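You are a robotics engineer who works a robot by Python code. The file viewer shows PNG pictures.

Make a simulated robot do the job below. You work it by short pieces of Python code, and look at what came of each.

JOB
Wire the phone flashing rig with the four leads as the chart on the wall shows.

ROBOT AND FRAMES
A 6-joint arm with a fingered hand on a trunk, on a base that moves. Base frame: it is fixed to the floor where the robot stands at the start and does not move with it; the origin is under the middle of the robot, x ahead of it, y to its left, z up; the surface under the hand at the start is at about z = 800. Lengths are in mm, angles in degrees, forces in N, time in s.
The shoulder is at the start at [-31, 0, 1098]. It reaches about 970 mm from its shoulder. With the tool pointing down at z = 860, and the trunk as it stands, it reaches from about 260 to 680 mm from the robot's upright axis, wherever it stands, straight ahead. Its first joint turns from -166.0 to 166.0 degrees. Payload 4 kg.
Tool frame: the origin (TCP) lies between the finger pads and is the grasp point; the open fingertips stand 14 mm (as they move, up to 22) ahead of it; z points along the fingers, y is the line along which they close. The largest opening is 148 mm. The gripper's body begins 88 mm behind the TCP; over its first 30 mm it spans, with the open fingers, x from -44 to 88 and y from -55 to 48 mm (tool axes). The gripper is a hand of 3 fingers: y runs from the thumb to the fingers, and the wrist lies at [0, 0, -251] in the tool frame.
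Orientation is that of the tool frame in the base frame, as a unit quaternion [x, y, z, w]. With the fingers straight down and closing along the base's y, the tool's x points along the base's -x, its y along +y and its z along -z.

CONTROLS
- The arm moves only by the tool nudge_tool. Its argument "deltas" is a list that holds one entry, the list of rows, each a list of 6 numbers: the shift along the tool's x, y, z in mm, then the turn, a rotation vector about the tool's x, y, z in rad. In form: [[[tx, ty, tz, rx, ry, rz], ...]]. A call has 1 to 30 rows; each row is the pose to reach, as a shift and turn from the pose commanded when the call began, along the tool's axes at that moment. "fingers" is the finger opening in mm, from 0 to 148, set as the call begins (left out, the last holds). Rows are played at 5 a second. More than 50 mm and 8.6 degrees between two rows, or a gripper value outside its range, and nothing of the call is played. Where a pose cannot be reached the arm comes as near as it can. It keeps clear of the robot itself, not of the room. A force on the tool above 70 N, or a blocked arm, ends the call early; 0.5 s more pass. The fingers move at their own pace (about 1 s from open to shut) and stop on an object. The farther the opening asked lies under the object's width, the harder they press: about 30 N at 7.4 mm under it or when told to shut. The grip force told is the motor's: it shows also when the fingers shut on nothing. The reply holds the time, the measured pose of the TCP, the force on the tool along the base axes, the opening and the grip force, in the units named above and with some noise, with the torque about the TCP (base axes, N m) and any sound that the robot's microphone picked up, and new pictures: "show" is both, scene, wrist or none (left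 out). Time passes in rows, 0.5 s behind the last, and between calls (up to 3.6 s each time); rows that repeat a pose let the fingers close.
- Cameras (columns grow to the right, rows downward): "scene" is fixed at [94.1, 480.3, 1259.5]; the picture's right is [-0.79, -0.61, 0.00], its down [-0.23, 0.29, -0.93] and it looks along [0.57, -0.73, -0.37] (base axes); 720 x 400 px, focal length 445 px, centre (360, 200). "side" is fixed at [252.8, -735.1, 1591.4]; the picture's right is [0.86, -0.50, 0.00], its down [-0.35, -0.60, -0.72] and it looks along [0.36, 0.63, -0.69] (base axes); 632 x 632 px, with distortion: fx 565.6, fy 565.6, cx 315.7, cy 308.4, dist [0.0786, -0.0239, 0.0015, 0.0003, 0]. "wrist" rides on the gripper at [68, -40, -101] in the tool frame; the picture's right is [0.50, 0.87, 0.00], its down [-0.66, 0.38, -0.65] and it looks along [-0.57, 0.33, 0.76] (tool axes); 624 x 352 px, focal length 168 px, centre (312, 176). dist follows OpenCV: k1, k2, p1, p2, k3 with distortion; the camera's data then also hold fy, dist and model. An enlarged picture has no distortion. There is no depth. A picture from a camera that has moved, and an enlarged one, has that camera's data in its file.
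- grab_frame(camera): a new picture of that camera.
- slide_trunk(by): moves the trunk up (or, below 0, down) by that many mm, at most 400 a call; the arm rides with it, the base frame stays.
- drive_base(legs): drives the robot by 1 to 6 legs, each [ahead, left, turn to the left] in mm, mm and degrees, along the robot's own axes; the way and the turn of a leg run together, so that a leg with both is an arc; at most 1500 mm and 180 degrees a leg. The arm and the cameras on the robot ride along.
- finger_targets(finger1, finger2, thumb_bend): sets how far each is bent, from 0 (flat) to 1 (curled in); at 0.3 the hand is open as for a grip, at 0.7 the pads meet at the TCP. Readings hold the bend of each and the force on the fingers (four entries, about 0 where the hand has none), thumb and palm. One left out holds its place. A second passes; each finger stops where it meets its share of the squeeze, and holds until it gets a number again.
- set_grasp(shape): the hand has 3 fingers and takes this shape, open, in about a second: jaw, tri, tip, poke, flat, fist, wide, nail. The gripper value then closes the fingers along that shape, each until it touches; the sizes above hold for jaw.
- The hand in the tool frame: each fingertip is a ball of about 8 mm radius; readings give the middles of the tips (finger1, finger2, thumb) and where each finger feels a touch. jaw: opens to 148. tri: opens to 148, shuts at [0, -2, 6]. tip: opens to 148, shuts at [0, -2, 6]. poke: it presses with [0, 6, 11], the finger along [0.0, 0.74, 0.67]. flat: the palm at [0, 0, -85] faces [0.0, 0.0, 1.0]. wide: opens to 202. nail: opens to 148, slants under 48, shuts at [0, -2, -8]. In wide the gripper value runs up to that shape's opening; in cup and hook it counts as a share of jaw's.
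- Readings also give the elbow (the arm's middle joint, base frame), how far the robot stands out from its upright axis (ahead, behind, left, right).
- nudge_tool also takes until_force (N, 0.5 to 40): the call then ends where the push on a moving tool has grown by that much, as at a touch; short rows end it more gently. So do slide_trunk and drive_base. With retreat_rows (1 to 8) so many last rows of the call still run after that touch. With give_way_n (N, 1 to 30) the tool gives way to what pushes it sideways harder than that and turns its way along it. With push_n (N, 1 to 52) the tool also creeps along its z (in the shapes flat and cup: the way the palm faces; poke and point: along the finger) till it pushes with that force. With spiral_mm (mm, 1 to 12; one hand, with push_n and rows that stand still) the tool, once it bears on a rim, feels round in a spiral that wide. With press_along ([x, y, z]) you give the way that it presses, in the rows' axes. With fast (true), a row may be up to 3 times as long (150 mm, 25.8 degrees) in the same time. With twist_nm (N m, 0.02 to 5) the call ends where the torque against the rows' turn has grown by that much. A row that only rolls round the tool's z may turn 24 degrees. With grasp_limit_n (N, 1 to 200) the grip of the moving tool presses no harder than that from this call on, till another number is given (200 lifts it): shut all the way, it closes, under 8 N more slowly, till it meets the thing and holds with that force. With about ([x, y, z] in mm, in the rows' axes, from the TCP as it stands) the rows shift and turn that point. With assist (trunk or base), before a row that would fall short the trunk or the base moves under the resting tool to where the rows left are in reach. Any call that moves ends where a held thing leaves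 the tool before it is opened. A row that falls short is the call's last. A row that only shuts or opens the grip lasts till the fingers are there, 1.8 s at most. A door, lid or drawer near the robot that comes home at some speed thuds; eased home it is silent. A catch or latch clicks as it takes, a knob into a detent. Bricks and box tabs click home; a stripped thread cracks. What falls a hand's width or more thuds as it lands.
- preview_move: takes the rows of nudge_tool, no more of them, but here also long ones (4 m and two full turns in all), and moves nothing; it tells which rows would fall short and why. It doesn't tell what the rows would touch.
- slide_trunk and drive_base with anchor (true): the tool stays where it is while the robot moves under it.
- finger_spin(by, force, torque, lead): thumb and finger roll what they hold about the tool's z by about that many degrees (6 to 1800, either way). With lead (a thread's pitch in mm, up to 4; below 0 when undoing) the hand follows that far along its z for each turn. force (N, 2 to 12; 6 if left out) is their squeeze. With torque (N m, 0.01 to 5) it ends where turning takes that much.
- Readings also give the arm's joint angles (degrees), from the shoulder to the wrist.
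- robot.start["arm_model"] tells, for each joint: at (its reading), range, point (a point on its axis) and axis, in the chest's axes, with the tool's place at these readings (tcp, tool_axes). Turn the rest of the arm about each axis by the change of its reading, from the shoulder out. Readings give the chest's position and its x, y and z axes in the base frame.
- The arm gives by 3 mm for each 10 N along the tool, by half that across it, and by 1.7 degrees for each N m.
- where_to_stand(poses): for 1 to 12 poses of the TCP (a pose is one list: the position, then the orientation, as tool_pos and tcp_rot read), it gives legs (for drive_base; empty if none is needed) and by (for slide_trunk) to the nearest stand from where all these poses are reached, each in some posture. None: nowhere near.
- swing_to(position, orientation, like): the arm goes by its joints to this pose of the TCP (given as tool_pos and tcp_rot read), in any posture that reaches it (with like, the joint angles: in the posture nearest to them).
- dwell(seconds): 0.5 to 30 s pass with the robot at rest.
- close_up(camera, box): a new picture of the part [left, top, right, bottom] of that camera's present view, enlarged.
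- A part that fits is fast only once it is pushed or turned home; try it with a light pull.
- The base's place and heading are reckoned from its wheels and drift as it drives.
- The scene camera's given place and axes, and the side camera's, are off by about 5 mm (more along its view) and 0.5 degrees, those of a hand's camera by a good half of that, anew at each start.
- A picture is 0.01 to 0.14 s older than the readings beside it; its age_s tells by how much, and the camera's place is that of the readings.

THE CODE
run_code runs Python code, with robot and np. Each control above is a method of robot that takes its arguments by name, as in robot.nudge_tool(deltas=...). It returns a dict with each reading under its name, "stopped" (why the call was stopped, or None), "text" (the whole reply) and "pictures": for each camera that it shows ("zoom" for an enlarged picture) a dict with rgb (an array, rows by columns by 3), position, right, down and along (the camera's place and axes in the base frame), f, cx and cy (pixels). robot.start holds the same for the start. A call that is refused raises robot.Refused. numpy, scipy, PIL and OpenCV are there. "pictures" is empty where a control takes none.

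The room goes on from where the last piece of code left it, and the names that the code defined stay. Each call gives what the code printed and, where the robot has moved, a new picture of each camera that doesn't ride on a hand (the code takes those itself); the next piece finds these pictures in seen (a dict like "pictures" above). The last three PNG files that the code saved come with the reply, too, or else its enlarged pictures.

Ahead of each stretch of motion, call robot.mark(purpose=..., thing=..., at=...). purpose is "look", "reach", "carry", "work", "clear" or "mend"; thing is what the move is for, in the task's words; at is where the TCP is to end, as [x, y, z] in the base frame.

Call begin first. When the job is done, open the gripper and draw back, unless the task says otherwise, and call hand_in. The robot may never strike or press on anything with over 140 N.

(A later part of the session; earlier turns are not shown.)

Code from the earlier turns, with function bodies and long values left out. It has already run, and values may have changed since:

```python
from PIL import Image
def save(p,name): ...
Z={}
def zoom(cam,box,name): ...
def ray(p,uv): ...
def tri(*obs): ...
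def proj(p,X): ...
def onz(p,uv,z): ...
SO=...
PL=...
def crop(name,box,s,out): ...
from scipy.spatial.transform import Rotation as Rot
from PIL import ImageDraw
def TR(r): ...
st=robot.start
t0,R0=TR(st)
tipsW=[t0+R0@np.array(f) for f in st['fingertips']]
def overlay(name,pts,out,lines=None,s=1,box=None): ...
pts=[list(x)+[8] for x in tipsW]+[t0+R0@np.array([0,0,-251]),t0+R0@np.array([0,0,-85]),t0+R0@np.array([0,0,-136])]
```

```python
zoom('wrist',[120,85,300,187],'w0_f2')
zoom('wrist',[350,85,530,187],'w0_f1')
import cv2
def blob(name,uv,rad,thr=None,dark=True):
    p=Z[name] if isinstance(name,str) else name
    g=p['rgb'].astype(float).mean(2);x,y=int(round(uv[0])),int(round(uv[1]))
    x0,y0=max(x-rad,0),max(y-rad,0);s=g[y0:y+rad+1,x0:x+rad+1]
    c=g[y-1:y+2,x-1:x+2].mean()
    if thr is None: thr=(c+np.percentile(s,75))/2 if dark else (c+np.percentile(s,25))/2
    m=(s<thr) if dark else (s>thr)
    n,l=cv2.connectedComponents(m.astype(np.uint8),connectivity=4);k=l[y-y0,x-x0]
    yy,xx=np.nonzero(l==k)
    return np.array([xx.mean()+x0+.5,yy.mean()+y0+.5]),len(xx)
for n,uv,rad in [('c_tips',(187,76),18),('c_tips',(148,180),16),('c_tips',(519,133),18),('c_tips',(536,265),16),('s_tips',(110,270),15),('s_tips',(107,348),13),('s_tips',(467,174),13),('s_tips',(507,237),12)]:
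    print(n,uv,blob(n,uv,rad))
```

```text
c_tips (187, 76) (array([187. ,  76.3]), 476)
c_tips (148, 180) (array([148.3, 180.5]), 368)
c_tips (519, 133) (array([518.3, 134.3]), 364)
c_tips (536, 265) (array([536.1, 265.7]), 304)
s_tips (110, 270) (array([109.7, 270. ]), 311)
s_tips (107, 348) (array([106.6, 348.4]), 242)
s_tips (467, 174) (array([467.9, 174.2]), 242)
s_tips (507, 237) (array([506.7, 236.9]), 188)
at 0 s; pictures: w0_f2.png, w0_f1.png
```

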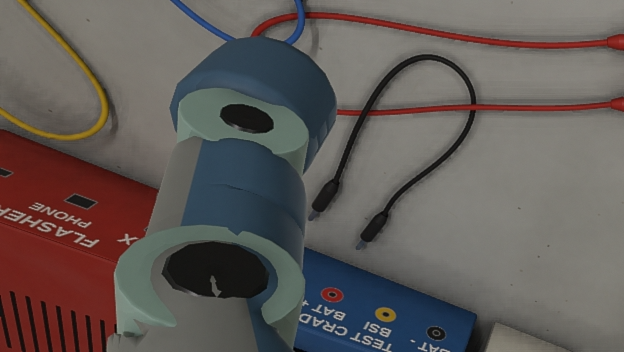

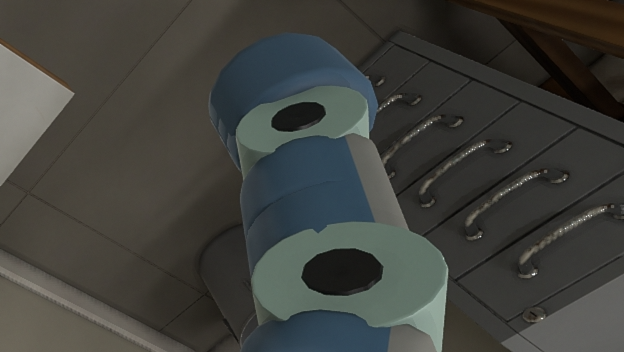

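```python
from scipy.optimize import least_squares
# pictures: kind and tool pose
KIND={};TOOL={}
for k in Z:
    KIND[k]='scene' if k.startswith('c_') else 'side' if k.startswith('s_') else 'wrist'
    TOOL[k]=(t0,R0)
CI={'scene':0,'side':1,'wrist':2}
CAL=np.zeros(18)
def cam(name,cal=None):
    cal=CAL if cal is None else cal
    p=Z[name];k=KIND[name];c=cal[6*CI[k]:6*CI[k]+6]
    M=np.array([p['right'],p['down'],p['along']],float).T
    U,_,Vt=np.linalg.svd(M);M=U@Vt
    pos=np.array(p['position'],float)+M@c[:3]
    M2=M@Rot.from_rotvec(np.radians(c[3:])).as_matrix()
    return dict(position=pos,right=M2[:,0],down=M2[:,1],along=M2[:,2],f=p['f'],cx=p['cx'],cy=p['cy'],rgb=p['rgb'])
OBS={k:list(v) for k,v in {**SO,**PL}.items()}
for k,n,uv in [('BAT+','w0_b',(67,61.5)),('BSI','w0_b',(159,96)),('BAT-','w0_b',(246.5,128.5)),('-','w0_b',(378,177)),('+','w0_b',(457,206.5)),('GND','w0_b',(532.5,235)),
 ('USB1','w0_d',(180.5,41.5)),('PC','w0_d',(409.5,126)),('PHONE','w0_d',(534.5,172.5)),('USB2','w0_a',(137,322.5)),('USB3','w0_a',(42.5,286.5)),
 ('redA_tip','w0_c',(576,171.5)),('redA_back','w0_c',(463,172)),('redB_tip','w0_c',(578.5,68)),('redB_back','w0_c',(458,70)),
 ('yelA_back','w0_a',(179,89)),('yelB_back','w0_a',(144,124)),('bluB_back','w0_a',(304,59))]:
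    OBS[k].append((n,uv))
for k in list(OBS):
    if k.endswith('front'): del OBS[k]
# hand dots: (picture, uv, finger, joint)
HD=[('c_tips',(187,76.3),1,0),('c_tips',(148.3,180.5),1,1),('c_tips',(518.3,134.3),0,0),('c_tips',(536.1,265.7),0,1),
('s_tips',(109.7,270),0,0),('s_tips',(106.6,348.4),0,1),('s_tips',(467.9,174.2),1,0),('s_tips',(506.7,236.9),1,1),
('w0_f1',(342.5,271.5),0,0),('w0_f1',(298,116),0,1),('w0_f2',(247,118),2,1)]
FA=np.radians([30,150,270])
def dot(f,j,h,campos):
    r,z,w=h[3*j:3*j+3];e=np.array([np.cos(FA[f]),np.sin(FA[f]),0]);s=np.array([-e[1],e[0],0])
    c=t0+R0@(r*e+[0,0,z]);sw=R0@s
    return c+sw*w*np.sign(sw@(campos-c))
keys=list(OBS)
X0=np.array([tri(*OBS[k])[0] for k in keys])
def res(x,verbose=False):
    cal=x[:18];h=x[18:24];X=x[24:].reshape(-1,3);out=[]
    C={n:cam(n,cal) for n in Z}
    for k,P in zip(keys,X):
        for n,uv in OBS[k]:
            e=proj(C[n],P)-uv;sg=0.8 if k in SO else 2.5
            out+=list(e/sg)
            if verbose: print(k,n,e)
    for n,uv,f,j in HD:
        e=proj(C[n],dot(f,j,h,C[n]['position']))-uv;out+=list(e/(1.5 if n[0]!='w' else 4))
        if verbose: print('hand',n,f,j,e)
    S=np.array([P for k,P in zip(keys,X) if k in SO])
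    out+=list((S[:,2]-S[:,2].mean())/0.2)
    out+=list(cal[:6]/[4,4,6,.4,.4,.4])+list(cal[6:12]/[4,4,6,.4,.4,.4])+list(cal[12:]/[2,2,3,.25,.25,.25])
    B=np.array([P[2] for k,P in zip(keys,X) if k[:3] in('red','blk')]);out+=list((B-B.mean())/0.7)
    return np.array(out)
x0=np.r_[np.zeros(18),70,-40,10,84,-10,10,X0.ravel()]
sol=least_squares(res,x0);res(sol.x,True)
print(np.round(sol.x[:18].reshape(3,6),2).tolist(),sol.x[18:24],sol.cost)
cov=np.linalg.inv(sol.jac.T@sol.jac);sd=np.sqrt(np.diag(cov))
for k,P,s in zip(keys,sol.x[24:].reshape(-1,3),sd[24:].reshape(-1,3)): print(k,P,s)
```

```text
GND c_sock3 [-0.1 -0.1]
GND s_sock3 [ 0.  -0.1]
GND w0_b [ 0.  -0.4]
+ c_sock3 [ 0.  -0.1]
+ s_sock3 [0.1 0.1]
+ w0_b [0.2 0.1]
- c_sock3 [0.3 0.3]
- s_sock3 [ 0.1 -0.1]
- w0_b [-0.   0.4]
BAT- c_sock2 [0.3 0.1]
BAT- s_sock3 [ 0.2 -0.2]
BAT- w0_b [0.2 0.1]
BSI c_sock2 [-0.1  0. ]
BSI s_sock3 [0.  0.4]
BSI w0_b [0.2 0.2]
BAT+ c_sock2 [-0.1  0.2]
BAT+ s_sock3 [-0.2 -0. ]
BAT+ w0_b [-0.5  0.2]
DATA c_sock2 [-0.1 -0.5]
DATA s_sock2 [-0.2  0. ]
AUX c_sock1 [0.1 0.2]
AUX s_sock2 [ 0.1 -0.1]
PHONE c_sock1 [ 0.  -0.6]
PHONE s_sock2 [-0.1  0.1]
PHONE w0_d [0.3 0. ]
PC c_sock1 [-0.4  0.3]
PC s_sock2 [-0.2 -0.1]
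PC w0_d [-0.5 -0.1]
USB1 c_sock1 [ 0.2 -0.2]
USB1 s_sock1 [ 0.1 -0.1]
USB1 w0_d [ 0.2 -0.3]
USB2 c_sock1 [0.  0.1]
USB2 s_sock1 [ 0.2 -0.3]
USB2 w0_a [ 0.  -0.8]
USB3 c_sock1 [-0.   0.5]
USB3 s_sock1 [0.  0.2]
USB3 w0_a [0.  0.3]
redA_tip c_red [-0.1 -0.6]
redA_tip s_red [-0.1 -0.4]
redA_tip w0_c [ 0.4 -0.5]
redA_back c_red [-0.4  1.6]
redA_back s_red [ 0.5 -0. ]
redA_back w0_c [-1.3 -0.7]
redB_tip c_red [-0.3 -0.7]
redB_tip s_red [-0.4 -0.1]
redB_tip w0_c [ 0.3 -0.2]
redB_back c_red [-1.2  1.8]
redB_back s_red [-0.7  0.1]
redB_back w0_c [-2.6 -0.6]
blkA_tip c_sock2 [ 0.6 -0.2]
blkA_tip s_blk [ 0.1 -0.7]
blkA_back c_sock2 [-0.6 -0.7]
blkA_back s_blk [-0.5  0.6]
blkB_tip c_sock2 [ 0.6 -0.5]
blkB_tip s_blk [-0.  -0.8]
blkB_back c_sock2 [-0.5 -0.6]
blkB_back s_blk [-0.4  0.4]
yelA_back c_usb [-1.3 -0.8]
yelA_back s_yel [-1.3  1.3]
yelA_back w0_a [-0.6  2. ]
yelB_back c_usb [ 0.3 -0.4]
yelB_back s_yel [-0.4  0.5]
yelB_back w0_a [-0.   1.4]
bluA_back c_usb [0.9 0.4]
bluA_back s_blue [ 0.5 -0.5]
bluB_back c_usb [ 1.4 -1.1]
bluB_back s_blue [0.3 0.2]
bluB_back w0_a [1.5 0.7]
hand c_tips 1 0 [-0.1 -0. ]
hand c_tips 1 1 [-0.  0.]
hand c_tips 0 0 [ 0.2 -0.3]
hand c_tips 0 1 [ 0.2 -0.2]
hand s_tips 0 0 [-0.  -0.2]
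hand s_tips 0 1 [-0.2 -0.2]
hand s_tips 1 0 [0.2 0.4]
hand s_tips 1 1 [0.2 0.4]
hand w0_f1 0 0 [-0.4 -0.4]
hand w0_f1 0 1 [0.7 0.5]
hand w0_f2 2 1 [ 1.3 -0.7]
[[2.85, -4.52, -5.3, -0.08, 0.14, -0.01], [-0.78, -1.35, 0.96, -0.07, 0.03, 0.0], [0.37, -2.03, 0.34, -0.1, -0.07, 0.04]] [ 66.4 -46.3   8.6  77.9 -14.3   7.9] 9.946019463348332
GND [660.2 147.9 841.3] [1.9 1.2 2.9]
+ [660.1 104.  841.3] [1.9 1.  2.9]
- [660.2  60.3 841.3] [1.9 1.  2.9]
BAT- [660.   -7.3 841.3] [1.9 1.  2.9]
BSI [659.8 -49.3 841.4] [1.9 1.  2.9]
BAT+ [659.8 -91.2 841.3] [1.9 1.2 2.9]
DATA [ 659.5 -138.9  841.3] [1.9 1.3 2.9]
AUX [ 659.5 -211.7  841.4] [1.9 1.6 2.9]
PHONE [ 659.5 -259.5  841.3] [1.9 1.8 2.9]
PC [ 659.4 -307.1  841.3] [2.  2.1 2.9]
USB1 [ 659.2 -384.9  841.3] [2.  2.5 2.9]
USB2 [ 659.1 -430.7  841.3] [2.1 2.7 2.9]
USB3 [ 659.1 -476.5  841.4] [2.1 2.9 2.9]
redA_tip [401.3  78.6 804.3] [0.8 0.8 3. ]
redA_back [425.2  36.8 805. ] [0.9 0.8 3. ]
redB_tip [365.9  58.4 804.4] [0.7 0.7 3. ]
redB_back [390.4  16.8 805. ] [0.8 0.7 3. ]
blkA_tip [638.6 -90.6 804.4] [1.9 1.3 3.1]
blkA_back [592.  -78.4 804.5] [1.7 1.2 3.1]
blkB_tip [ 628.4 -129.2  804.3] [1.9 1.4 3.1]
blkB_back [ 581.9 -117.2  804.5] [1.6 1.3 3.1]
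yelA_back [ 498.4 -396.3  807.2] [1.5 2.5 3.1]
yelB_back [ 530.6 -420.2  807.2] [1.6 2.6 3.1]
bluA_back [ 406.8 -311.5  807.7] [1.2 2.  3.1]
bluB_back [ 443.1 -327.5  807.8] [1.2 2.1 3. ]
at 0 s; pictures: none, as the robot has not moved
```

```python
CAL=sol.x[:18].copy()
PT={k:P for k,P in zip(keys,sol.x[24:].reshape(-1,3))}
def T3(*obs): return tri(*[(cam(n),uv) for n,uv in obs])
def onx(p,uv,x):
    o,d=ray(p,uv);return o+d*(x-o[0])/d[0]
# socket outlines
print('DATA',[onx(cam('c_sock2'),u,659.5) for u in [(438,132),(465.5,118),(465,144),(437.5,158)]])
print('PC',[onx(cam('c_sock1'),u,659.4) for u in [(305,221),(327,212),(327,228),(305,238)]])
print('USB2',[onx(cam('s_sock1'),u,659.1) for u in [(302,284),(342,327),(340,342),(301,299)]])
# box corners
print('flasher top L',T3(('c_sock1',(113,226)),('s_sock2',(213,152))))
print('flasher top R',T3(('c_sock1',(352,110)),('s_sock2',(523,503))))
print('cradle top L',onx(cam('s_sock3'),(287,270),660),'bottom',onx(cam('s_sock3'),(290,452),660))
print('PS top R',onx(cam('s_sock3'),(256,77),660),'bottom',onx(cam('s_sock3'),(266,421),660))
print('knob',T3(('s_sock3',(190,146)),('w0_b',(350,276))))
print('computer top R',onx(cam('s_sock1'),(580,472),659), 'L bottom',onx(cam('s_sock1'),(115,175),659))
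# plugs: top face corners (crop coords)
def cu(u): return (240+u[0]/3,70+u[1]/3)
def sb(u): return (190+u[0]/4,170+u[1]/4)
def sy(u): return (190+u[0]/4,190+u[1]/4)
for nm,a,b,n in [('bluA rear near top',cu((645,645)),sb((93,215)),'s_blue'),('bluA front near top',cu((795,597)),sb((110,562)),'s_blue'),('bluA rear far top',cu((605,622)),sb((225,205)),'s_blue'),('bluA front far top',cu((757,577)),sb((240,555)),'s_blue'),('bluA front near bottom',cu((783,712)),sb((125,672)),'s_blue'),('bluA metal near top',cu((836,597)),sb((150,680)),'s_blue'),
 ('bluB rear near top',cu((416,508)),sb((735,145)),'s_blue'),('bluB front near top',cu((563,463)),sb((762,488)),'s_blue'),
 ('yelA rear near top',cu((266,215)),sy((87,188)),'s_yel'),('yelA front near top',cu((425,198)),sy((57,550)),'s_yel'),('yelA rear far top',cu((228,184)),sy((280,200)),'s_yel'),('yelA front near bottom',cu((420,286)),sy((54,645)),'s_yel'),('yelA metal near top',cu((500,187)),sy((76,740)),'s_yel'),
 ('yelB rear near top',cu((133,95)),sy((748,258)),'s_yel'),('yelB front near top',cu((285,78)),sy((728,622)),'s_yel')]:
    print(nm,*T3(('c_usb',a),(n,b)))
for k,v in PL.items(): print(k,T3(*v)[0])
Z['side0']=dict(robot.start['pictures']['side']);Z['scene0']=dict(robot.start['pictures']['scene']);KIND['side0']='side';KIND['scene0']='scene'
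for u in [(133,296),(539,234),(395,399)]: print('table',onz(cam('scene0'),u,799))
print('table side',onz(cam('side0'),(122,308),799),onz(cam('side0'),(574,470),799),onz(cam('side0'),(271,630),799),onz(cam('side0'),(340,630),799))
```

```text
DATA [array([ 659.5, -132.1,  846.2]), array([ 659.5, -146.5,  845.9]), array([ 659.5, -145.9,  835.9]), array([ 659.5, -131.4,  836.3])]
PC [array([ 659.4, -300. ,  845.6]), array([ 659.4, -314.9,  844.4]), array([ 659.4, -315. ,  837.4]), array([ 659.4, -300.1,  838.2])]
USB2 [array([ 659.1, -422.7,  843.3]), array([ 659.1, -437.7,  844.6]), array([ 659.1, -438.4,  838.7]), array([ 659.1, -423.7,  837.8])]
flasher top L (array([ 661.5, -186.3,  881.8]), [0.5151628123956843, 0.5151628123958669])
flasher top R (array([ 660.7, -333. ,  882.4]), [0.042390637160639, 0.04239063716045373])
cradle top L [660.   15.4 883.8] bottom [660.   15.9 802.9]
PS top R [660.   33.2 949.6] bottom [660.   32.7 804. ]
knob (array([648.4,  57.4, 912.6]), [1.5216762206963117, 1.5216762206963392])
computer top R [ 659.  -509.8  885.5] L bottom [ 659.  -354.2  803.2]
bluA rear near top [ 399.6 -319.1  815.1] [0.4116062699598261, 0.4116062699599882]
bluA front near top [ 390.3 -340.5  815.4] [0.42754163408785073, 0.4275416340878619]
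bluA rear far top [ 406.6 -322.5  814.6] [0.07982842983978855, 0.07982842983983653]
bluA front far top [ 397.  -343.8  814.7] [0.08585693092438085, 0.08585693092423506]
bluA front near bottom [ 390.2 -339.9  800.4] [0.1122883730681868, 0.11228837306821338]
bluA metal near top [ 388.7 -347.6  813.2] [0.2708985144632951, 0.27089851446328084]
bluB rear near top [ 436.2 -334.8  814.9] [0.3242226256240196, 0.3242226256241882]
bluB front near top [ 426.8 -356.   815.2] [0.406682132133513, 0.40668213213337795]
yelA rear near top [ 488.6 -400.8  813.5] [0.5316333824393995, 0.5316333824394907]
yelA front near top [ 474.9 -419.2  813.1] [0.4114181560290237, 0.411418156029074]
yelA rear far top [ 497.8 -407.3  813.1] [0.0024700455700797526, 0.002470045569987053]
yelA front near bottom [ 474.8 -419.2  800.5] [0.025748175326856772, 0.025748175326899412]
yelA metal near top [ 469.5 -429.6  812.6] [0.025540563218495158, 0.025540563218491602]
yelB rear near top [ 520.4 -424.6  813.2] [0.251997086163842, 0.25199708616395444]
yelB front near top [ 506.8 -442.8  812.9] [0.36100848378109396, 0.3610084837811187]
redA_tip [401.3  78.6 804.1]
redA_front [408.4  65.2 805.3]
redA_back [425.1  36.6 805.3]
redB_tip [365.9  58.4 804.2]
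redB_front [373.3  45.4 805.3]
redB_back [390.4  16.3 805.3]
blkA_tip [638.7 -90.6 804.2]
blkA_front [624.  -86.3 804.7]
blkA_back [592.  -78.4 804.4]
blkB_tip [ 628.5 -129.1  804. ]
blkB_front [ 613.6 -124.9  805. ]
blkB_back [ 581.9 -117.2  804.4]
yelA_back [ 498.3 -396.3  807.1]
yelB_back [ 530.7 -420.1  807. ]
bluA_back [ 406.8 -311.5  807.7]
bluB_back [ 443.3 -327.2  807.4]
table [837.8 188.6 799. ]
table [ 331.8 -524.9  799. ]
table [327.6  95.8 799. ]
table side [332.2 184.4 799. ] [ 836.5 -534.2  799. ] [ 324.2 -498.6  799. ] [ 400.  -542.8  799. ]
at 0 s; pictures: none, as the robot has not moved
```

```python
from scipy.spatial.transform import Slerp
from scipy.interpolate import CubicSpline, PchipInterpolator
EZ=np.array([0,0,1.]);EX=np.array([1.,0,0]);EY=np.array([0,1.,0])
U_T=np.array([np.cos(np.pi/6),.5,0])
def unit(v): v=np.array(v,float);return v/np.linalg.norm(v)
def rot(axis,deg): return Rot.from_rotvec(unit(axis)*np.radians(deg)).as_matrix()
def Rgrasp(a,e):
    a=unit([a[0],a[1],0]);e=np.radians(e)
    z=a*np.cos(e)-EZ*np.sin(e);u=a*np.sin(e)+EZ*np.cos(e);v=np.cross(z,u)
    return np.array([u,v,z]).T@rot(EZ,30).T
CMD=[t0.copy(),R0.copy()];LAST=st;LOG=[]
def ang(Ra,Rb): return np.degrees(Rot.from_matrix(Ra.T@Rb).magnitude())
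def rows_of(poses,base=None):
    t,R=base or CMD
    return [list(map(float,np.r_[R.T@(p-t),Rot.from_matrix(R.T@Q).as_rotvec()])) for p,Q in poses]
def path(keys,vmax=40,wmax=8.0,nmin=2,ease=2.0,start=None):
    # smooth path through key poses, trapezoid speed
    ks=[tuple(start or CMD)]+list(keys)
    P=np.array([k[0] for k in ks],float);Rs=Rot.from_matrix(np.array([k[1] for k in ks]))
    d=[max(np.linalg.norm(P[i+1]-P[i])/vmax,ang(ks[i][1],ks[i+1][1])/wmax,1e-3) for i in range(len(ks)-1)]
    s=np.r_[0,np.cumsum(d)]
    fp=PchipInterpolator(s,P);fr=Slerp(s,Rs)
    ss=np.linspace(0,s[-1],400);pp=fp(ss);rr=fr(ss)
    c=np.r_[0,np.cumsum(np.maximum(np.maximum(np.linalg.norm(np.diff(pp,axis=0),axis=1)/vmax,np.degrees((rr[:-1].inv()*rr[1:]).magnitude())/wmax),1e-9))]
    n=max(int(np.ceil(c[-1]+ease)),nmin)
    tt=np.linspace(0,n,n*20+1);e=min(ease,n/2) if ease>0 else 1e-6
    v=np.clip(np.minimum(tt,n-tt)/e,0,1);q=np.r_[0,np.cumsum((v[1:]+v[:-1])/2)];q=q/q[-1]*c[-1]
    sv=np.clip(np.interp(q[20::20],c,ss),0,s[-1])
    return [(fp(x),fr(x).as_matrix()) for x in sv]
def brief(r):
    t,R=TR(r)
    print('t',r['time'],'stopped',r['stopped'],'pos',t,'err',t-CMD[0],'angerr %.2f'%ang(R,CMD[1]),'F',r['ft_force'],'T',r['wrist_torque'],'w',r['gripper_width'],'ff',r['finger_force'],r['finger forces'],'bend',r['bend'],'tips',r['fingertips'],'q',r['joint angles'])
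    ex={k:v for k,v in r.items() if k not in st and k not in('text',)}
    if ex: print('  extra',ex)
def play(poses,resync=False,quiet=False,**kw):
    global LAST
    for i in range(0,len(poses),30):
        ch=poses[i:i+30]
        r=robot.nudge_tool(deltas=[rows_of(ch)],**kw);LAST=r;LOG.append(r)
        if r['stopped'] or resync: CMD[0],CMD[1]=TR(r)
        else: CMD[0],CMD[1]=np.array(ch[-1][0],float),ch[-1][1].copy()
        if not quiet: brief(r)
        if r['stopped']: break
        kw.pop('fingers',None)
    return r
def prev(poses): 
    r=robot.preview_move(deltas=[rows_of(poses)]);print(r['text']);return r
AM=st['arm_model'];JI=[0,1,3,4,5,6]
def FK(q,rd=None,upto=False):
    rd=rd or LAST
    R=np.eye(3);t=np.zeros(3);pts=[]
    for j in JI:
        a=np.array(AM['axis'][j]);p=np.array(AM['point'][j]);pts.append(R@p+t)
        Q=rot(a,q[j]-AM['at'][j]);t=t+R@(p-Q@p);R=R@Q
    C=np.array(rd['chest axes']).T;c=np.array(rd['chest position'])
    if upto: return [c+C@p for p in pts]
    return c+C@(R@np.array(AM['tcp'])+t),C@R@np.array(AM['tool_axes']).T
def IK(p,R,q0):
    def f(x):
        q=np.zeros(7);q[JI]=x;a,B=FK(q)
        return np.r_[a-p,200*Rot.from_matrix(B@R.T).as_rotvec()]
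    s=least_squares(f,np.array(q0)[JI]);q=np.zeros(7);q[JI]=s.x;return q,np.linalg.norm(s.fun)
def track(poses,q=None,every=4):
    q=np.array(LAST['joint angles']) if q is None else q
    for i,(p,R) in enumerate(poses):
        q,e=IK(p,R,q)
        if i%every==0 or i==len(poses)-1: print(i,p,q,'%.1f'%e)
    return q
print(FK(st['joint angles']))
def pinch_t(r,z): return -U_T*r/2+EZ*z
fA=T3(*PL['blkA_front'])[0];aA=unit((PT['blkA_tip']-PT['blkA_back'])*[1,1,0])
PA=fA-aA*19;PA[2]=808.5
RA=Rgrasp(aA,35);tA=PA-RA@pinch_t(15.6,9)
print(PA,aA,tA)
Rm=rot(EZ,-85)@R0; Rm=rot(EY,-20)@Rm
ps=path([(np.array([480,-30,990.]),Rm),(tA+[-8,2,30],RA)])
print(len(ps));q=track(ps);prev(ps)
RS=Rgrasp(EX,35)
for nm in ['-','BAT-','+','BAT+']:
    print(nm,IK(PT[nm]-EX*19-RS@pinch_t(15.6,9),RS,q))
```

```text
(array([ 344.5,   34.9, 1103.3]), array([[-1.,  0.,  0.],
       [ 0.,  1.,  0.],
       [-0.,  0., -1.]]))
[605.6 -81.5 808.5] [ 1.  -0.3 -0. ] [602.8 -80.8 820.1]
24
0 [ 346.8   32.6 1100.6] [ -5.3  -7.    0.  114.5  -0.6  63.3 -82.7] 0.0
4 [ 394.5    9.6 1066. ] [  1.1  -2.2   0.  115.2   4.9  51.3 -63.8] 0.0
8 [ 443.1  -13.2 1025.1] [  4.2   3.7   0.  116.4   8.   36.9 -39.4] 0.0
12 [489.2 -34.1 980.7] [  5.4  10.6   0.  117.5  10.2  20.7 -13.6] 0.0
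16 [533.1 -53.2 931.7] [   7.8   19.1    0.   121.7  136.9    8.7 -114.2] 0.0
20 [574.8 -70.7 878.3] [   5.8   32.     0.   120.8  183.2   31.3 -130.3] 0.0
23 [594.8 -78.8 850.1] [   3.6   39.3    0.   117.4  193.6   40.8 -123.5] 0.0
would fall short: row 20, 21, 22, 23, 24 (row 20: joint 4 at its end (1 is at the shoulder); short by 18.0 mm and 8.0 degrees; another posture of the arm reaches the last pose; with assist the robot looks for a place from which the rows are in reach)
fingertips at the last pose, as now bent (base frame): [[645.0, -92.0, 914.0], [559.0, -143.0, 814.0], [595.0, -5.0, 814.0]]
- (array([  -7.2,   41.5,    0. ,  109.6,  191.2,   35.2, -126. ]), np.float64(8.421434389037063e-11))
BAT- (array([   1. ,   41.1,    0. ,  110.4,  178.5,   35.4, -119.2]), np.float64(8.075117990071625e-12))
+ (array([ -12.3,   42.1,    0. ,  108. ,  199.5,   35. , -130.7]), np.float64(4.66838372077748e-13))
BAT+ (array([  11. ,   41.9,    0. ,  108.6,  162.7,   35.1, -110.6]), np.float64(3.654654241474977e-13))
at 0 s; pictures: scene, side
```

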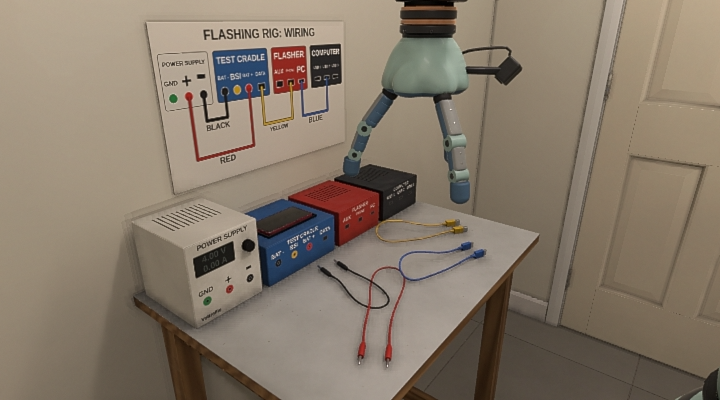

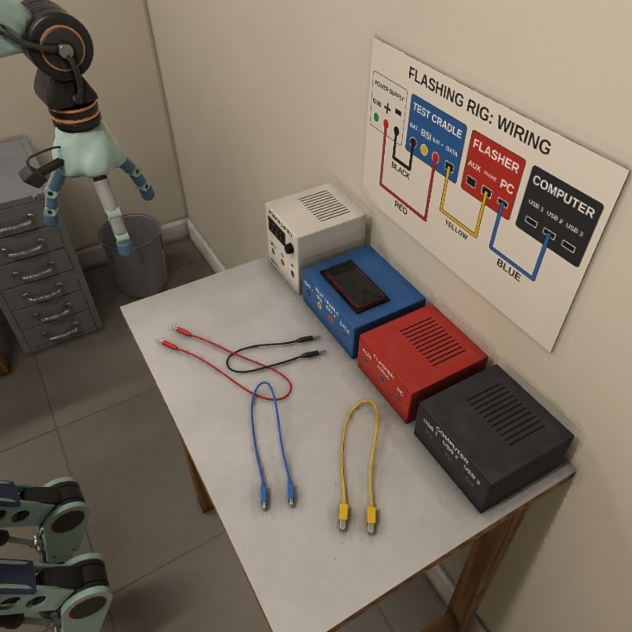

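```python
def jkeys(q0,q1,n=8):
    q0=np.array(q0,float);q1=np.array(q1,float)
    a,B=FK(q0);dp=CMD[0]-a;dR=CMD[1]@B.T
    out=[]
    for s in np.linspace(0,1,n+1)[1:]:
        a,B=FK(q0+(q1-q0)*s);out.append((a+dp*(1-s),B))
    return out
qN=np.array([3.6,39,0,117,13,-41,56.])
pre=tA+[-12,3,45]
q1,_=IK(pre,RA,qN);print(q1)
ks=jkeys(LAST['joint angles'],q1)
for p,R in ks: print(p,R[:,2]*100)
ps=path(ks+[(tA+[-2,0.5,14],RA)],vmax=42,wmax=8.3);print(len(ps));prev(ps[:30]);track(ps)
for nm,P,a in [('redA',[418,49,808],[-.5,.86]),('redB',[383,29,808],[-.5,.86]),('bluA',[400,-326,808],[-.4,-.91]),('yelB',[521,-432,808],[-.6,-.8])]:
    R=Rgrasp(a,35);q=qN
    h=np.degrees(np.arctan2(a[1],a[0]))
    for s in np.linspace(0,1,8):
        q,e=IK(np.array(P)*s+(1-s)*tA,Rgrasp([np.cos(np.radians(h*s)),np.sin(np.radians(h*s))],35),q)
    print(nm,q,e,FK(q,upto=True)[4])
```

```text
[  3.5  36.9   0.  118.8  14.  -39.8  56.1]
[ 395.1   38.3 1064.3] [ 11.9   3.4 -99.2]
[ 442.3   37.3 1027.8] [ 23.7   5.4 -97. ]
[484.6  30.6 993.5] [ 35.3   5.5 -93.4]
[521.   18.2 961.7] [ 46.4   3.6 -88.5]
[550.5   0.2 932.6] [ 56.7  -0.2 -82.4]
[572.4 -22.6 906.6] [ 65.7  -5.8 -75.1]
[586.  -49.1 884. ] [ 73.3 -12.8 -66.8]
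[590.8 -77.8 865.1] [ 79.2 -20.8 -57.4]
24
every row is in reach
fingertips at the last pose, as now bent (base frame): [[651.0, -94.0, 898.0], [565.0, -144.0, 798.0], [601.0, -7.0, 798.0]]
0 [ 348.7   34.8 1099. ] [ -5.7  -6.7   0.  114.5  -0.7  62.8 -82.2] 0.0
4 [ 420.4   38.  1044.9] [ -3.8   1.1   0.  115.3   2.3  44.2 -57.6] 0.0
8 [485.2  30.5 993. ] [ -2.3   9.4   0.  116.1   4.8  24.8 -31.2] 0.0
12 [536.5   9.9 946.9] [ -0.5  17.6   0.  117.   10.3   5.5  -8.1] 0.0
16 [572.2 -22.4 906.8] [  1.2  25.8   0.  117.7  10.1 -13.8  21.1] 0.0
20 [588.2 -66.4 876. ] [  3.4  33.9   0.  119.   12.  -33.8  48.5] 0.0
23 [600.8 -80.3 834.1] [  3.7  42.    0.  115.4  13.2 -41.4  56.9] 0.0
redA [  12.8   55.5    0.    84.3 -140.9  -79.6   81.7] 5.059855190192934e-13 [ 521.2 -128.5  951.8]
redB [  15.6   53.     0.    91.5 -142.3  -77.    77.3] 4.1749528028523295e-13 [ 486.2 -148.5  951.8]
bluA [ 14.7  52.5   0.   93.  116.  -60.9  30. ] 1.372538499310597e-12 [ 482.6 -138.   951.8]
yelB [ 21.2  87.3   0.   12.1 130.8 -89.2  -7.2] 10.337589626817392 [ 629.5 -261.2  955.5]
at 0 s; pictures: scene, side
```

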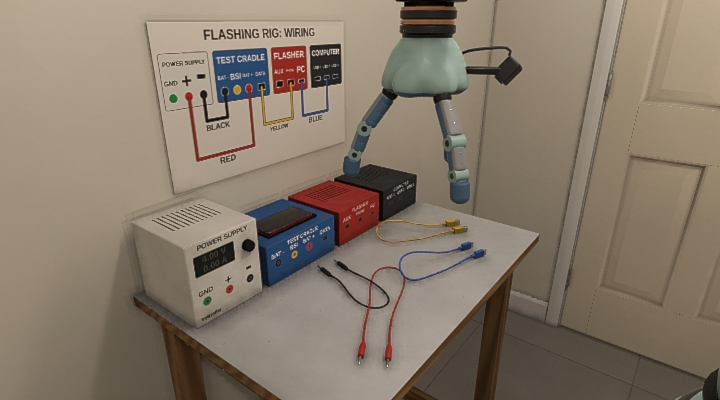

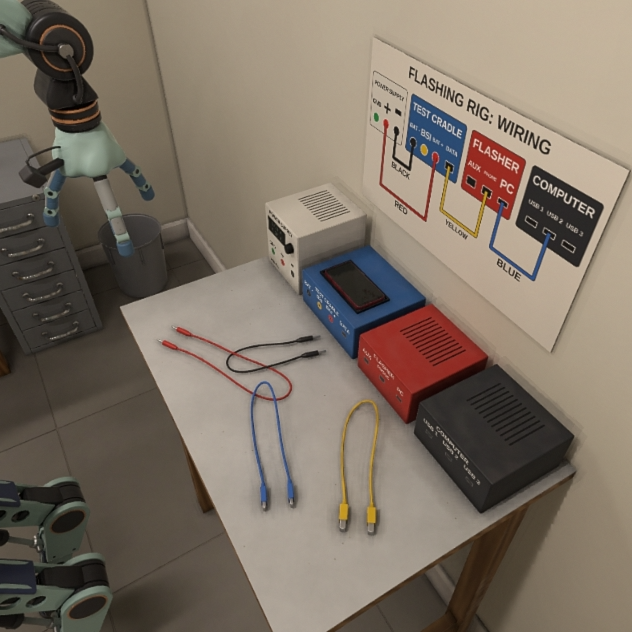

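```python
robot.mark(purpose='reach',thing='black lead, first plug',at=[float(x) for x in tA])
r=play(ps,fingers=28)
print(r['text'])
NP=[0]
def snap(camn,center=None,size=None,name=None,box=None):
    # enlarged picture round a world point
    W,H={'scene':(720,400),'side':(632,632),'wrist':(624,352)}[camn]
    NP[0]+=1;name=name or '%s%d'%(camn,NP[0])
    if box is None and center is not None:
        if camn=='wrist':
            t,R=TR(LAST);p0=robot.start['pictures']['wrist'];M=R@R0.T
            p=dict(position=t+M@(p0['position']-t0),right=M@p0['right'],down=M@p0['down'],along=M@p0['along'],f=p0['f'],cx=p0['cx'],cy=p0['cy'])
            u=proj(p,center)
        else:
            p=robot.start['pictures'][camn];u=proj(p,center)
            if camn=='side':
                n=(u-[p['cx'],p['cy']])/p['f'];r2=n@n;u=n*(1+.0786*r2-.0239*r2*r2)*p['f']+[p['cx'],p['cy']]
        w=size or W/6;h=w*H/W
        x=np.clip(u[0]-w/2,0,W-w);y=np.clip(u[1]-h/2,0,H-h);box=[int(x),int(y),int(x+w),int(y+h)]
    if box is None:
        r=robot.grab_frame(camera=camn);p=r['pictures'][camn]
    else:
        r=robot.close_up(camera=camn,box=box);p=r['pictures']['zoom']
    Z[name]=p;KIND[name]=camn;TOOL[name]=TR(r) if 'tool_pos' in r else TR(LAST)
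    return name
def tips(r=None):
    r=r or LAST;t,R=TR(r);return [t+R@np.array(f) for f in r['fingertips']]
def look(center,sizes=(None,None,200),extra=(),lines=None,showtips=True):
    ns=[]
    for camn,sz,o in zip(('scene','side','wrist'),sizes,'abc'):
        n=snap(camn,center,sz);ns.append(n)
        overlay(cam(n),([list(x)+[8] for x in tips()] if showtips else [])+list(extra),o+'.png',lines=lines)
    print(ns);return ns
print(tips())
ns=look(PA+[0,0,10],extra=[PT['blkA_tip'],PT['blkA_back'],PT['blkB_tip']],sizes=(150,130,260))
```

```text
t 5.3 stopped None pos [600.6 -79.7 834.2] err [-0.2  0.6  0.1] angerr 0.15 F [0.5, 1.1, 0.1] T [0.02, -0.01, 0.01] w 27.6 ff 0.0 [0.0, 0.0, 0.0, 0.0, 0.0, 0.0] bend [0.63, 0.63, 0.63] tips [[19.6, 10.9, 6.4], [-19.0, 10.3, 6.1], [-0.4, -21.7, 5.7]] q [3.4, 41.9, 0.0, 115.4, 13.9, -41.3, 56.4]
  extra {"joints allow a turn about the tool's z of": [110.0, -230.0]}
time: 5.3
tool_pos: [600.6, -79.7, 834.2]
tcp_rot: [0.88, 0.118, 0.426, 0.176]
ft_force: [0.5, 1.1, 0.1]
wrist_torque: [0.02, -0.01, 0.01]
gripper_width: 27.6
finger_force: 0.0
shape: jaw
bend: [0.63, 0.63, 0.63]
finger forces: [0.0, 0.0, 0.0, 0.0, 0.0, 0.0]
fingertips: [[19.6, 10.9, 6.4], [-19.0, 10.3, 6.1], [-0.4, -21.7, 5.7]]
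joint angles: [3.4, 41.9, 0.0, 115.4, 13.9, -41.3, 56.4]
elbow: [281.6, -17.7, 1305.9]
joints allow a turn about the tool's z of: [110.0, -230.0]
trunk travel left (down, up): [-250.0, 67.0]
robot x, y, heading: [1.5, 1.9, -0.0]
stands out: [628.0, 293.0, 357.0, 260.0]
chest position: [-60.1, 0.6, 1102.4]
chest axes: [[0.9881, 0.0, -0.1541], [0.0, 1.0, 0.0], [0.1541, 0.0, 0.9881]]
[array([618.2, -84. , 848.9]), array([594.4, -97.1, 821.5]), array([603.6, -61.3, 821.7])]
['scene1', 'side2', 'wrist3']
at 5 s; pictures: scene, side, a.png, b.png, c.png
```

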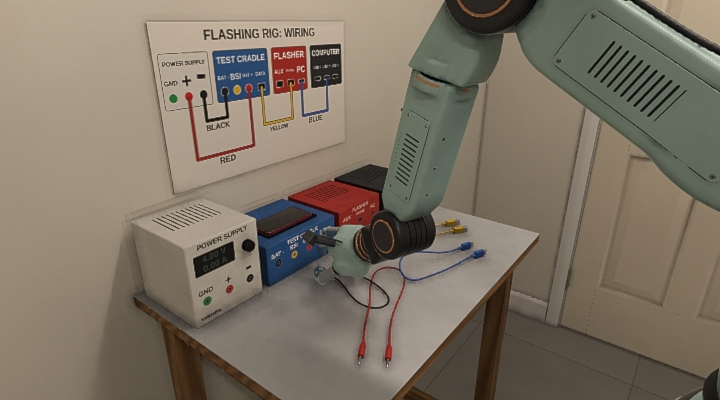

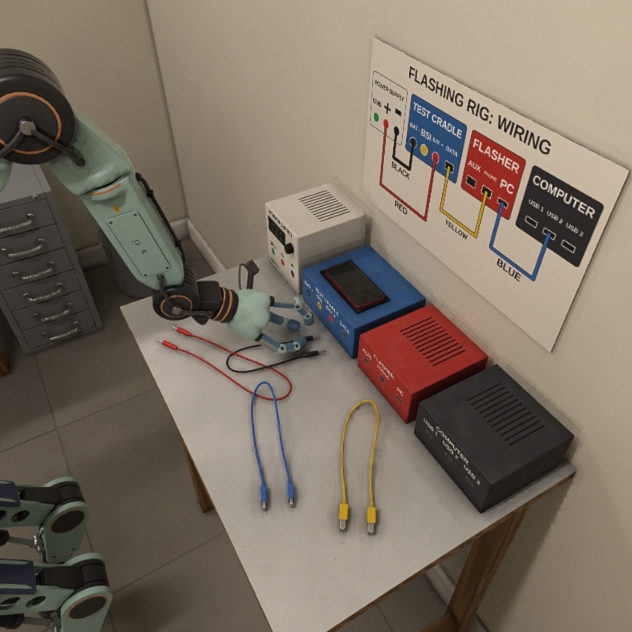

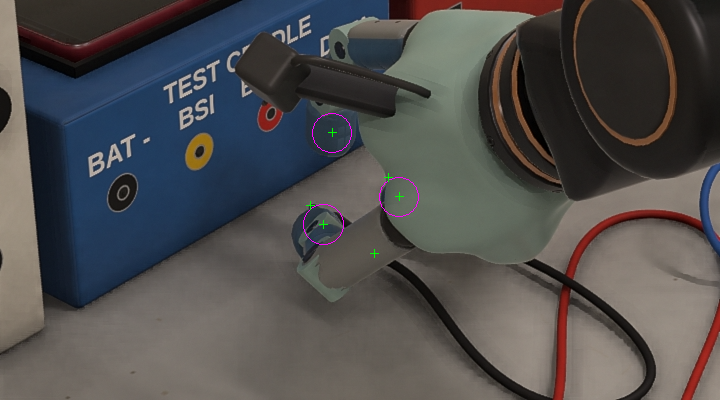

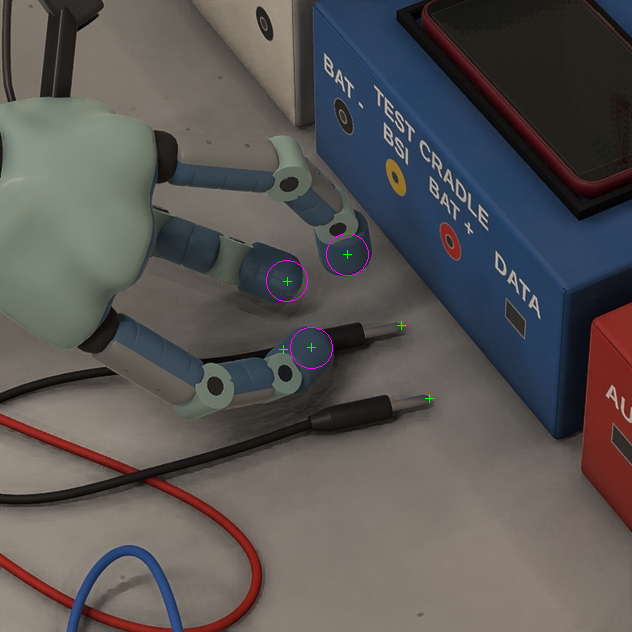

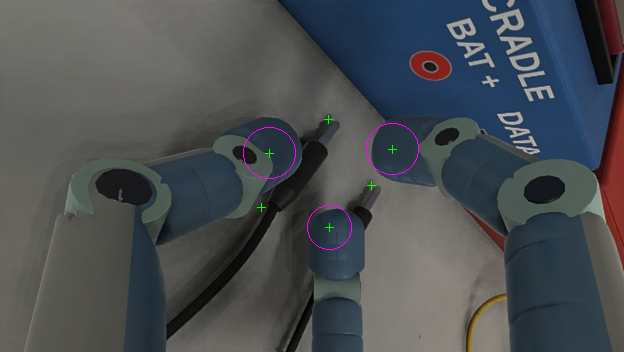

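```python
for k,n,uv in [('BAT+','wrist3',(430,66)),('blkA_tip','wrist3',(336.5,121)),('blkA_back','wrist3',(272,206)),('blkB_tip','wrist3',(377,186)),('BAT-','side2',(344,116.5)),('BAT-','scene1',(122.5,192.5))]:
    OBS[k].append((n,uv))
HD=[h+(0,) for h in HD] if len(HD[0])==4 else HD
for n,uv,f,j in [('wrist3',(246,153),2,1),('wrist3',(544,189),0,0),('wrist3',(447,136),0,1),('side2',(289,184),0,0),('side2',(338,229),0,1),('side2',(216,386),1,0),('side2',(285,373),1,1),('scene1',(340,49),0,0)]:
    b,a=blob(n,uv,24 if n[0]=='w' and j==0 else 13);print(n,uv,b,a)
    HD.append((n,tuple(b) if np.linalg.norm(b-uv)<2 else uv,f,j,1))
def BA(verbose=False,table=None):
    global CAL,PT,HG
    keys=list(OBS);ng=max(h[4] for h in HD)+1
    X0=np.array([PT[k] if k in PT else T3(*OBS[k])[0] for k in keys])
    used=sorted({n for k in keys for n,_ in OBS[k]}|{h[0] for h in HD})
    groups=sorted({tuple(np.round(TOOL[n][0])) for n in used})
    def res(x,verbose=False):
        cal=x[:18];w=x[18:20];h=x[20:20+4*ng].reshape(ng,2,2);X=x[20+4*ng:].reshape(-1,3);out=[]
        C={n:cam(n,cal) for n in used}
        for k,P in zip(keys,X):
            for n,uv in OBS[k]:
                e=proj(C[n],P)-uv;sg=0.8 if k in SO else 2.5
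                if n.startswith('wrist'): sg=2
                out+=list(e/sg)
                if verbose and np.abs(e).max()>1.5: print(k,n,e)
        for n,uv,f,j,g in HD:
            t,R=TOOL[n];e_=np.array([np.cos(FA[f]),np.sin(FA[f]),0]);s=R@np.array([-e_[1],e_[0],0])
            c=t+R@(h[g,j,0]*e_+[0,0,h[g,j,1]]);P=c+s*w[j]*np.sign(s@(C[n]['position']-c))
            e=proj(C[n],P)-uv;out+=list(e/(1.5 if n[0]!='w' else 3))
            if verbose: print('hand',n,f,j,e)
        S=np.array([P for k,P in zip(keys,X) if k in SO])
        out+=list((S[:,2]-S[:,2].mean())/0.2)
        out+=list(cal[:6]/[4,4,6,.4,.4,.4])+list(cal[6:12]/[4,4,6,.4,.4,.4])+list(cal[12:]/[2,2,3,.25,.25,.25])
        B=np.array([P[2] for k,P in zip(keys,X) if k[:3] in('red','blk')]);out+=list((B-B.mean())/0.7)
        return np.array(out)
    x0=np.r_[CAL,8.6,8,np.tile([55,-42,45,-10],ng),X0.ravel()]
    s=least_squares(res,x0);res(s.x,verbose);CAL=s.x[:18].copy();HG=s.x[20:20+4*ng].reshape(ng,2,2)
    PT.update({k:P for k,P in zip(keys,s.x[20+4*ng:].reshape(-1,3))})
    print(np.round(CAL.reshape(3,6),2).tolist(),s.x[18:20],HG,s.cost)
BA(True)
for k in PT: print(k,PT[k])
```

```text
wrist3 (246, 153) [245.  154.8] 312
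wrist3 (544, 189) [544.3 189.9] 919
wrist3 (447, 136) [446.8 136.6] 308
side2 (289, 184) [289.1 184.5] 225
side2 (338, 229) [337.8 229.5] 177
side2 (216, 386) [215.2 386.1] 245
side2 (285, 373) [285.2 373.2] 193
scene1 (340, 49) [339.9  50.4] 136
redA_back c_red [0.1 1.7]
redB_back c_red [-0.5  1.8]
redB_back w0_c [-2.2 -0.1]
yelA_back w0_a [-0.5  2. ]
bluB_back c_usb [ 1.8 -1.2]
bluB_back w0_a [1.8 0.8]
hand c_tips 1 0 [-0.5  0.2]
hand c_tips 1 1 [-1.7  0.4]
hand c_tips 0 0 [-0.5 -0.6]
hand c_tips 0 1 [1.6 0.2]
hand s_tips 0 0 [ 0.4 -0. ]
hand s_tips 0 1 [-0.8 -0.5]
hand s_tips 1 0 [-0.3  0.5]
hand s_tips 1 1 [-0.2 -0.3]
hand w0_f1 0 0 [ 0.7 -0.6]
hand w0_f1 0 1 [4.9 1.7]
hand w0_f2 2 1 [9.7 2.1]
hand wrist3 2 1 [-18.6 -12.9]
hand wrist3 0 0 [0.1 1.7]
hand wrist3 0 1 [-6.4  3.2]
hand side2 0 0 [0.5 0.4]
hand side2 0 1 [-1.5  2.7]
hand side2 1 0 [0.4 0.4]
hand side2 1 1 [ 0.3 -3.2]
hand scene1 0 0 [ 0.8 -0.2]
[[1.83, -5.5, -4.04, -0.04, 0.28, 0.05], [-2.25, -1.74, -0.43, -0.07, 0.12, 0.08], [-0.54, -1.3, -1.25, -0.09, -0.1, 0.14]] [8.8 7.8] [[[ 66.1 -47.4]
  [ 78.1 -15.5]]

 [[ 50.6 -42.6]
  [ 36.4 -11.1]]] 56.56371416394658
GND [660.1 146.3 843.1]
+ [659.9 102.4 843.1]
- [659.9  58.7 843.1]
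BAT- [659.6  -8.9 843.1]
BSI [659.3 -50.7 843.2]
BAT+ [659.2 -92.6 843.1]
DATA [ 658.9 -140.3  843.1]
AUX [ 658.7 -212.9  843.2]
PHONE [ 658.5 -260.7  843.1]
PC [ 658.4 -308.3  843.1]
USB1 [ 658.  -386.   843.1]
USB2 [ 657.9 -431.8  843.1]
USB3 [ 657.7 -477.6  843.2]
redA_tip [401.4  77.7 806.1]
redA_back [425.2  35.9 806.8]
redB_tip [366.   57.6 806.1]
redB_back [390.4  15.9 806.7]
blkA_tip [638.1 -92.1 806.2]
blkA_back [592.  -79.7 806.3]
blkB_tip [ 627.8 -130.3  806. ]
blkB_back [ 581.4 -118.4  806.3]
yelA_back [ 497.3 -397.1  809. ]
yelB_back [ 529.4 -421.1  809. ]
bluA_back [ 406.  -312.1  809.4]
bluB_back [ 442.3 -328.3  809.7]
at 5 s; pictures: none, as the robot has not moved
```

```python
HD=[h for h in HD if not(h[0]=='wrist3' and h[2]==2)]
BA(True)
for k in ['-','BAT-','BAT+','DATA','USB2','blkA_tip','blkA_back','blkB_tip','blkB_back']: print(k,PT[k])
n=snap('wrist',PA+[0,0,15],130);overlay(cam(n),[list(x)+[8] for x in tips()]+[PT['blkA_tip'],PT['blkA_back']],'a.png',s=2)
n=snap('side',PA+[-15,0,20],105);overlay(cam(n),[list(x)+[8] for x in tips()]+[PT['blkA_tip'],PT['blkA_back']],'b.png',s=2,box=(100,100,560,520))
```

```text
redA_back c_red [0.1 1.9]
redB_back c_red [-0.6  2. ]
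redB_back w0_c [-2.6 -0.6]
yelA_back w0_a [-0.8  2.1]
bluB_back c_usb [ 1.6 -0.8]
hand c_tips 1 0 [-0.1  0.3]
hand c_tips 1 1 [-0.4  0.5]
hand c_tips 0 0 [-0.1 -0.5]
hand c_tips 0 1 [ 0.1 -0.4]
hand s_tips 0 0 [0.1 0.1]
hand s_tips 0 1 [-0.5 -0.2]
hand s_tips 1 0 [-0.   0.4]
hand s_tips 1 1 [ 0.  -0.1]
hand w0_f1 0 0 [ 0.4 -0.3]
hand w0_f1 0 1 [ 2.5 -0.5]
hand w0_f2 2 1 [3.9 0.8]
hand wrist3 0 0 [-1.   0.7]
hand wrist3 0 1 [-2.4 -1.1]
hand side2 0 0 [0.1 0. ]
hand side2 0 1 [-0.  -0.1]
hand side2 1 0 [-0.2  0.6]
hand side2 1 1 [-0.6  0.6]
hand scene1 0 0 [ 0.1 -0.1]
[[1.12, -5.78, -4.27, -0.03, 0.33, 0.06], [-2.29, -1.39, -1.52, -0.06, 0.14, 0.1], [0.44, -1.37, -0.78, -0.12, -0.25, 0.15]] [9.  8.3] [[[ 66.2 -47.8]
  [ 77.8 -16. ]]

 [[ 50.9 -42.7]
  [ 38.2 -11.4]]] 15.31243358509208
- [660.1  58.4 843.3]
BAT- [659.8  -9.2 843.2]
BAT+ [659.3 -93.  843.3]
DATA [ 659.  -140.7  843.2]
USB2 [ 657.8 -432.5  843.3]
blkA_tip [638.2 -92.5 806.4]
blkA_back [592.2 -80.2 806.5]
blkB_tip [ 628.  -130.7  806.2]
blkB_back [ 581.5 -118.7  806.4]
at 5 s; pictures: a.png, b.png
```

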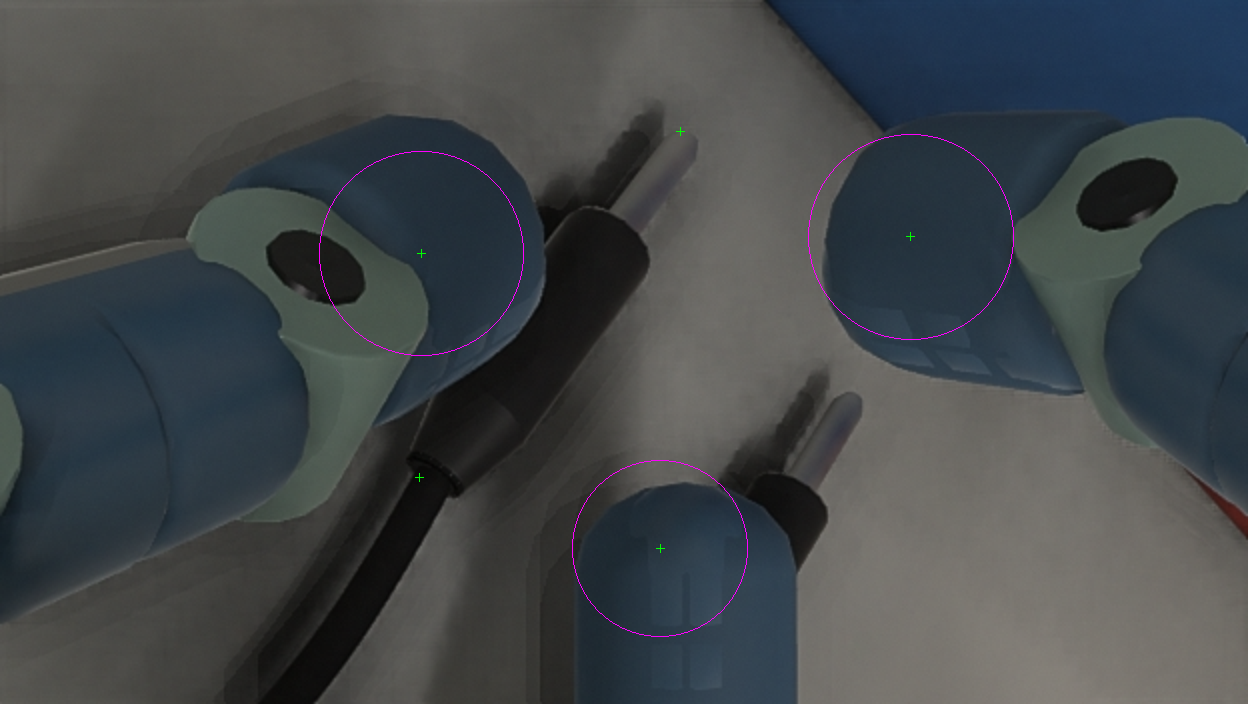

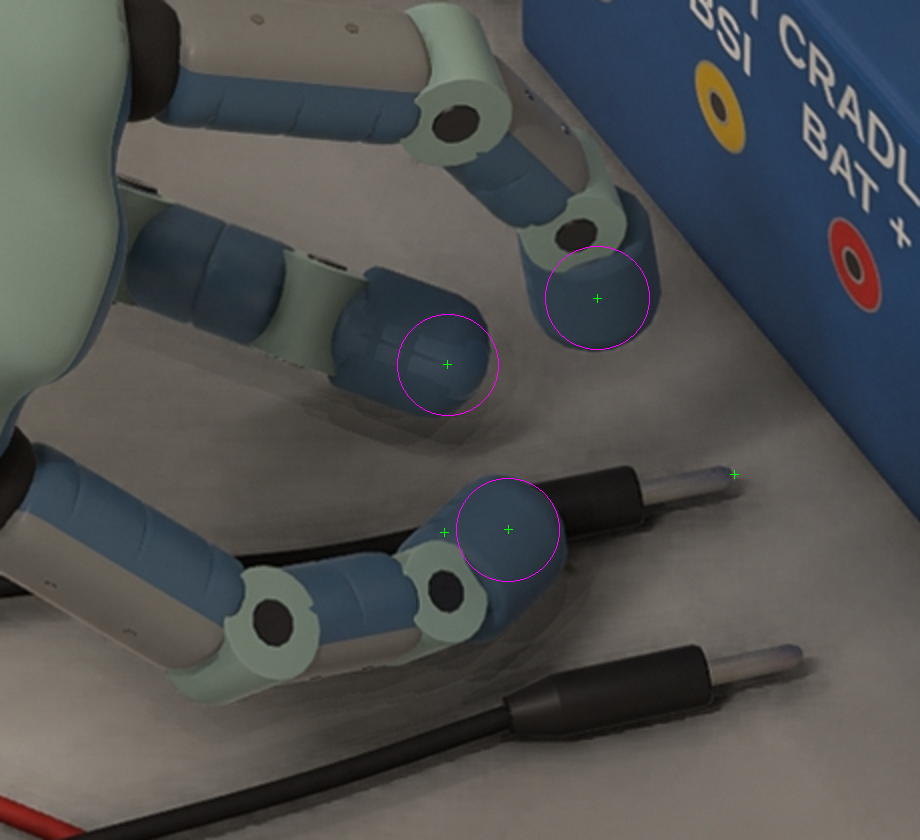

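```python
fA=T3(*PL['blkA_front'])[0];aA=unit((PT['blkA_tip']-PT['blkA_back'])*[1,1,0])
PA=fA-aA*21;PA[2]=809
PA[:2]+=[-0.1,-0.4]
tA=PA-RA@pinch_t(15.6,6);print(fA,PA,tA)
tO=tA+[0,0,(20-15.6)/2*np.cos(np.radians(35))]  # open tips at z=809
ps=[(tO+[0,0,9],RA),(tO+[0,0,5.5],RA)]+[(tO+[0,0,z],RA) for z in np.arange(3.5,-4,-0.8)]
r=play(ps,fingers=24,until_force=2.5)
print(r['text']);print(tips())
ns=look(PA+[0,0,5],extra=[PT['blkA_tip'],PT['blkA_back'],PT['blkB_tip']],sizes=(120,105,150))
```

```text
[623.6 -88.  806.6] [603.2 -82.9 809. ] [602.8 -82.8 818.8]
t 7.9 stopped stopped in row 10: the force on the tool changed by as much as was asked; the commanded pose now lies on the row's line, as far along as the tool got pos [604.  -82.1 820.7] err [0. 0. 0.] angerr 0.00 F [0.0, -0.4, 0.9] T [0.03, 0.01, -0.03] w 24.7 ff 0.0 [0.0, 0.0, 0.0, 0.0, 0.8, 0.0] bend [0.64, 0.64, 0.63] tips [[16.4, 9.6, 6.1], [-16.8, 9.4, 6.1], [0.2, -19.5, 5.7]] q [3.8, 44.2, 0.0, 113.8, 13.2, -41.9, 56.8]
  extra {'touch': [None, None, [-4.5, -20.5, 15.5]], "joints allow a turn about the tool's z of": [110.0, -230.0], 'stopped in row 10': "the force on the tool changed by as much as was asked; the commanded pose now lies on the row's line, as far along as the tool got"}
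time: 7.9
tool_pos: [604.0, -82.1, 820.7]
tcp_rot: [0.88, 0.119, 0.425, 0.177]
ft_force: [0.0, -0.4, 0.9]
wrist_torque: [0.03, 0.01, -0.03]
gripper_width: 24.7
finger_force: 0.0
shape: jaw
bend: [0.64, 0.64, 0.63]
finger forces: [0.0, 0.0, 0.0, 0.0, 0.8, 0.0]
fingertips: [[16.4, 9.6, 6.1], [-16.8, 9.4, 6.1], [0.2, -19.5, 5.7]]
touch: [-, -, [-4.5, -20.5, 15.5]]
joint angles: [3.8, 44.2, 0.0, 113.8, 13.2, -41.9, 56.8]
elbow: [290.8, -17.6, 1291.3]
joints allow a turn about the tool's z of: [110.0, -230.0]
trunk travel left (down, up): [-250.0, 67.0]
robot x, y, heading: [1.5, 1.9, -0.0]
stands out: [631.0, 293.0, 357.0, 260.0]
chest position: [-60.1, 0.6, 1102.3]
chest axes: [[0.9881, 0.0, -0.1541], [0.0, 1.0, 0.0], [0.1541, 0.0, 0.9881]]
stopped in row 10: the force on the tool changed by as much as was asked; the commanded pose now lies on the row's line, as far along as the tool got
[array([619.4, -86.2, 832.7]), array([599.1, -98. , 809.2]), array([607.5, -65.5, 809.5])]
['scene6', 'side7', 'wrist8']
at 8 s; pictures: scene, side, a.png, b.png, c.png
```

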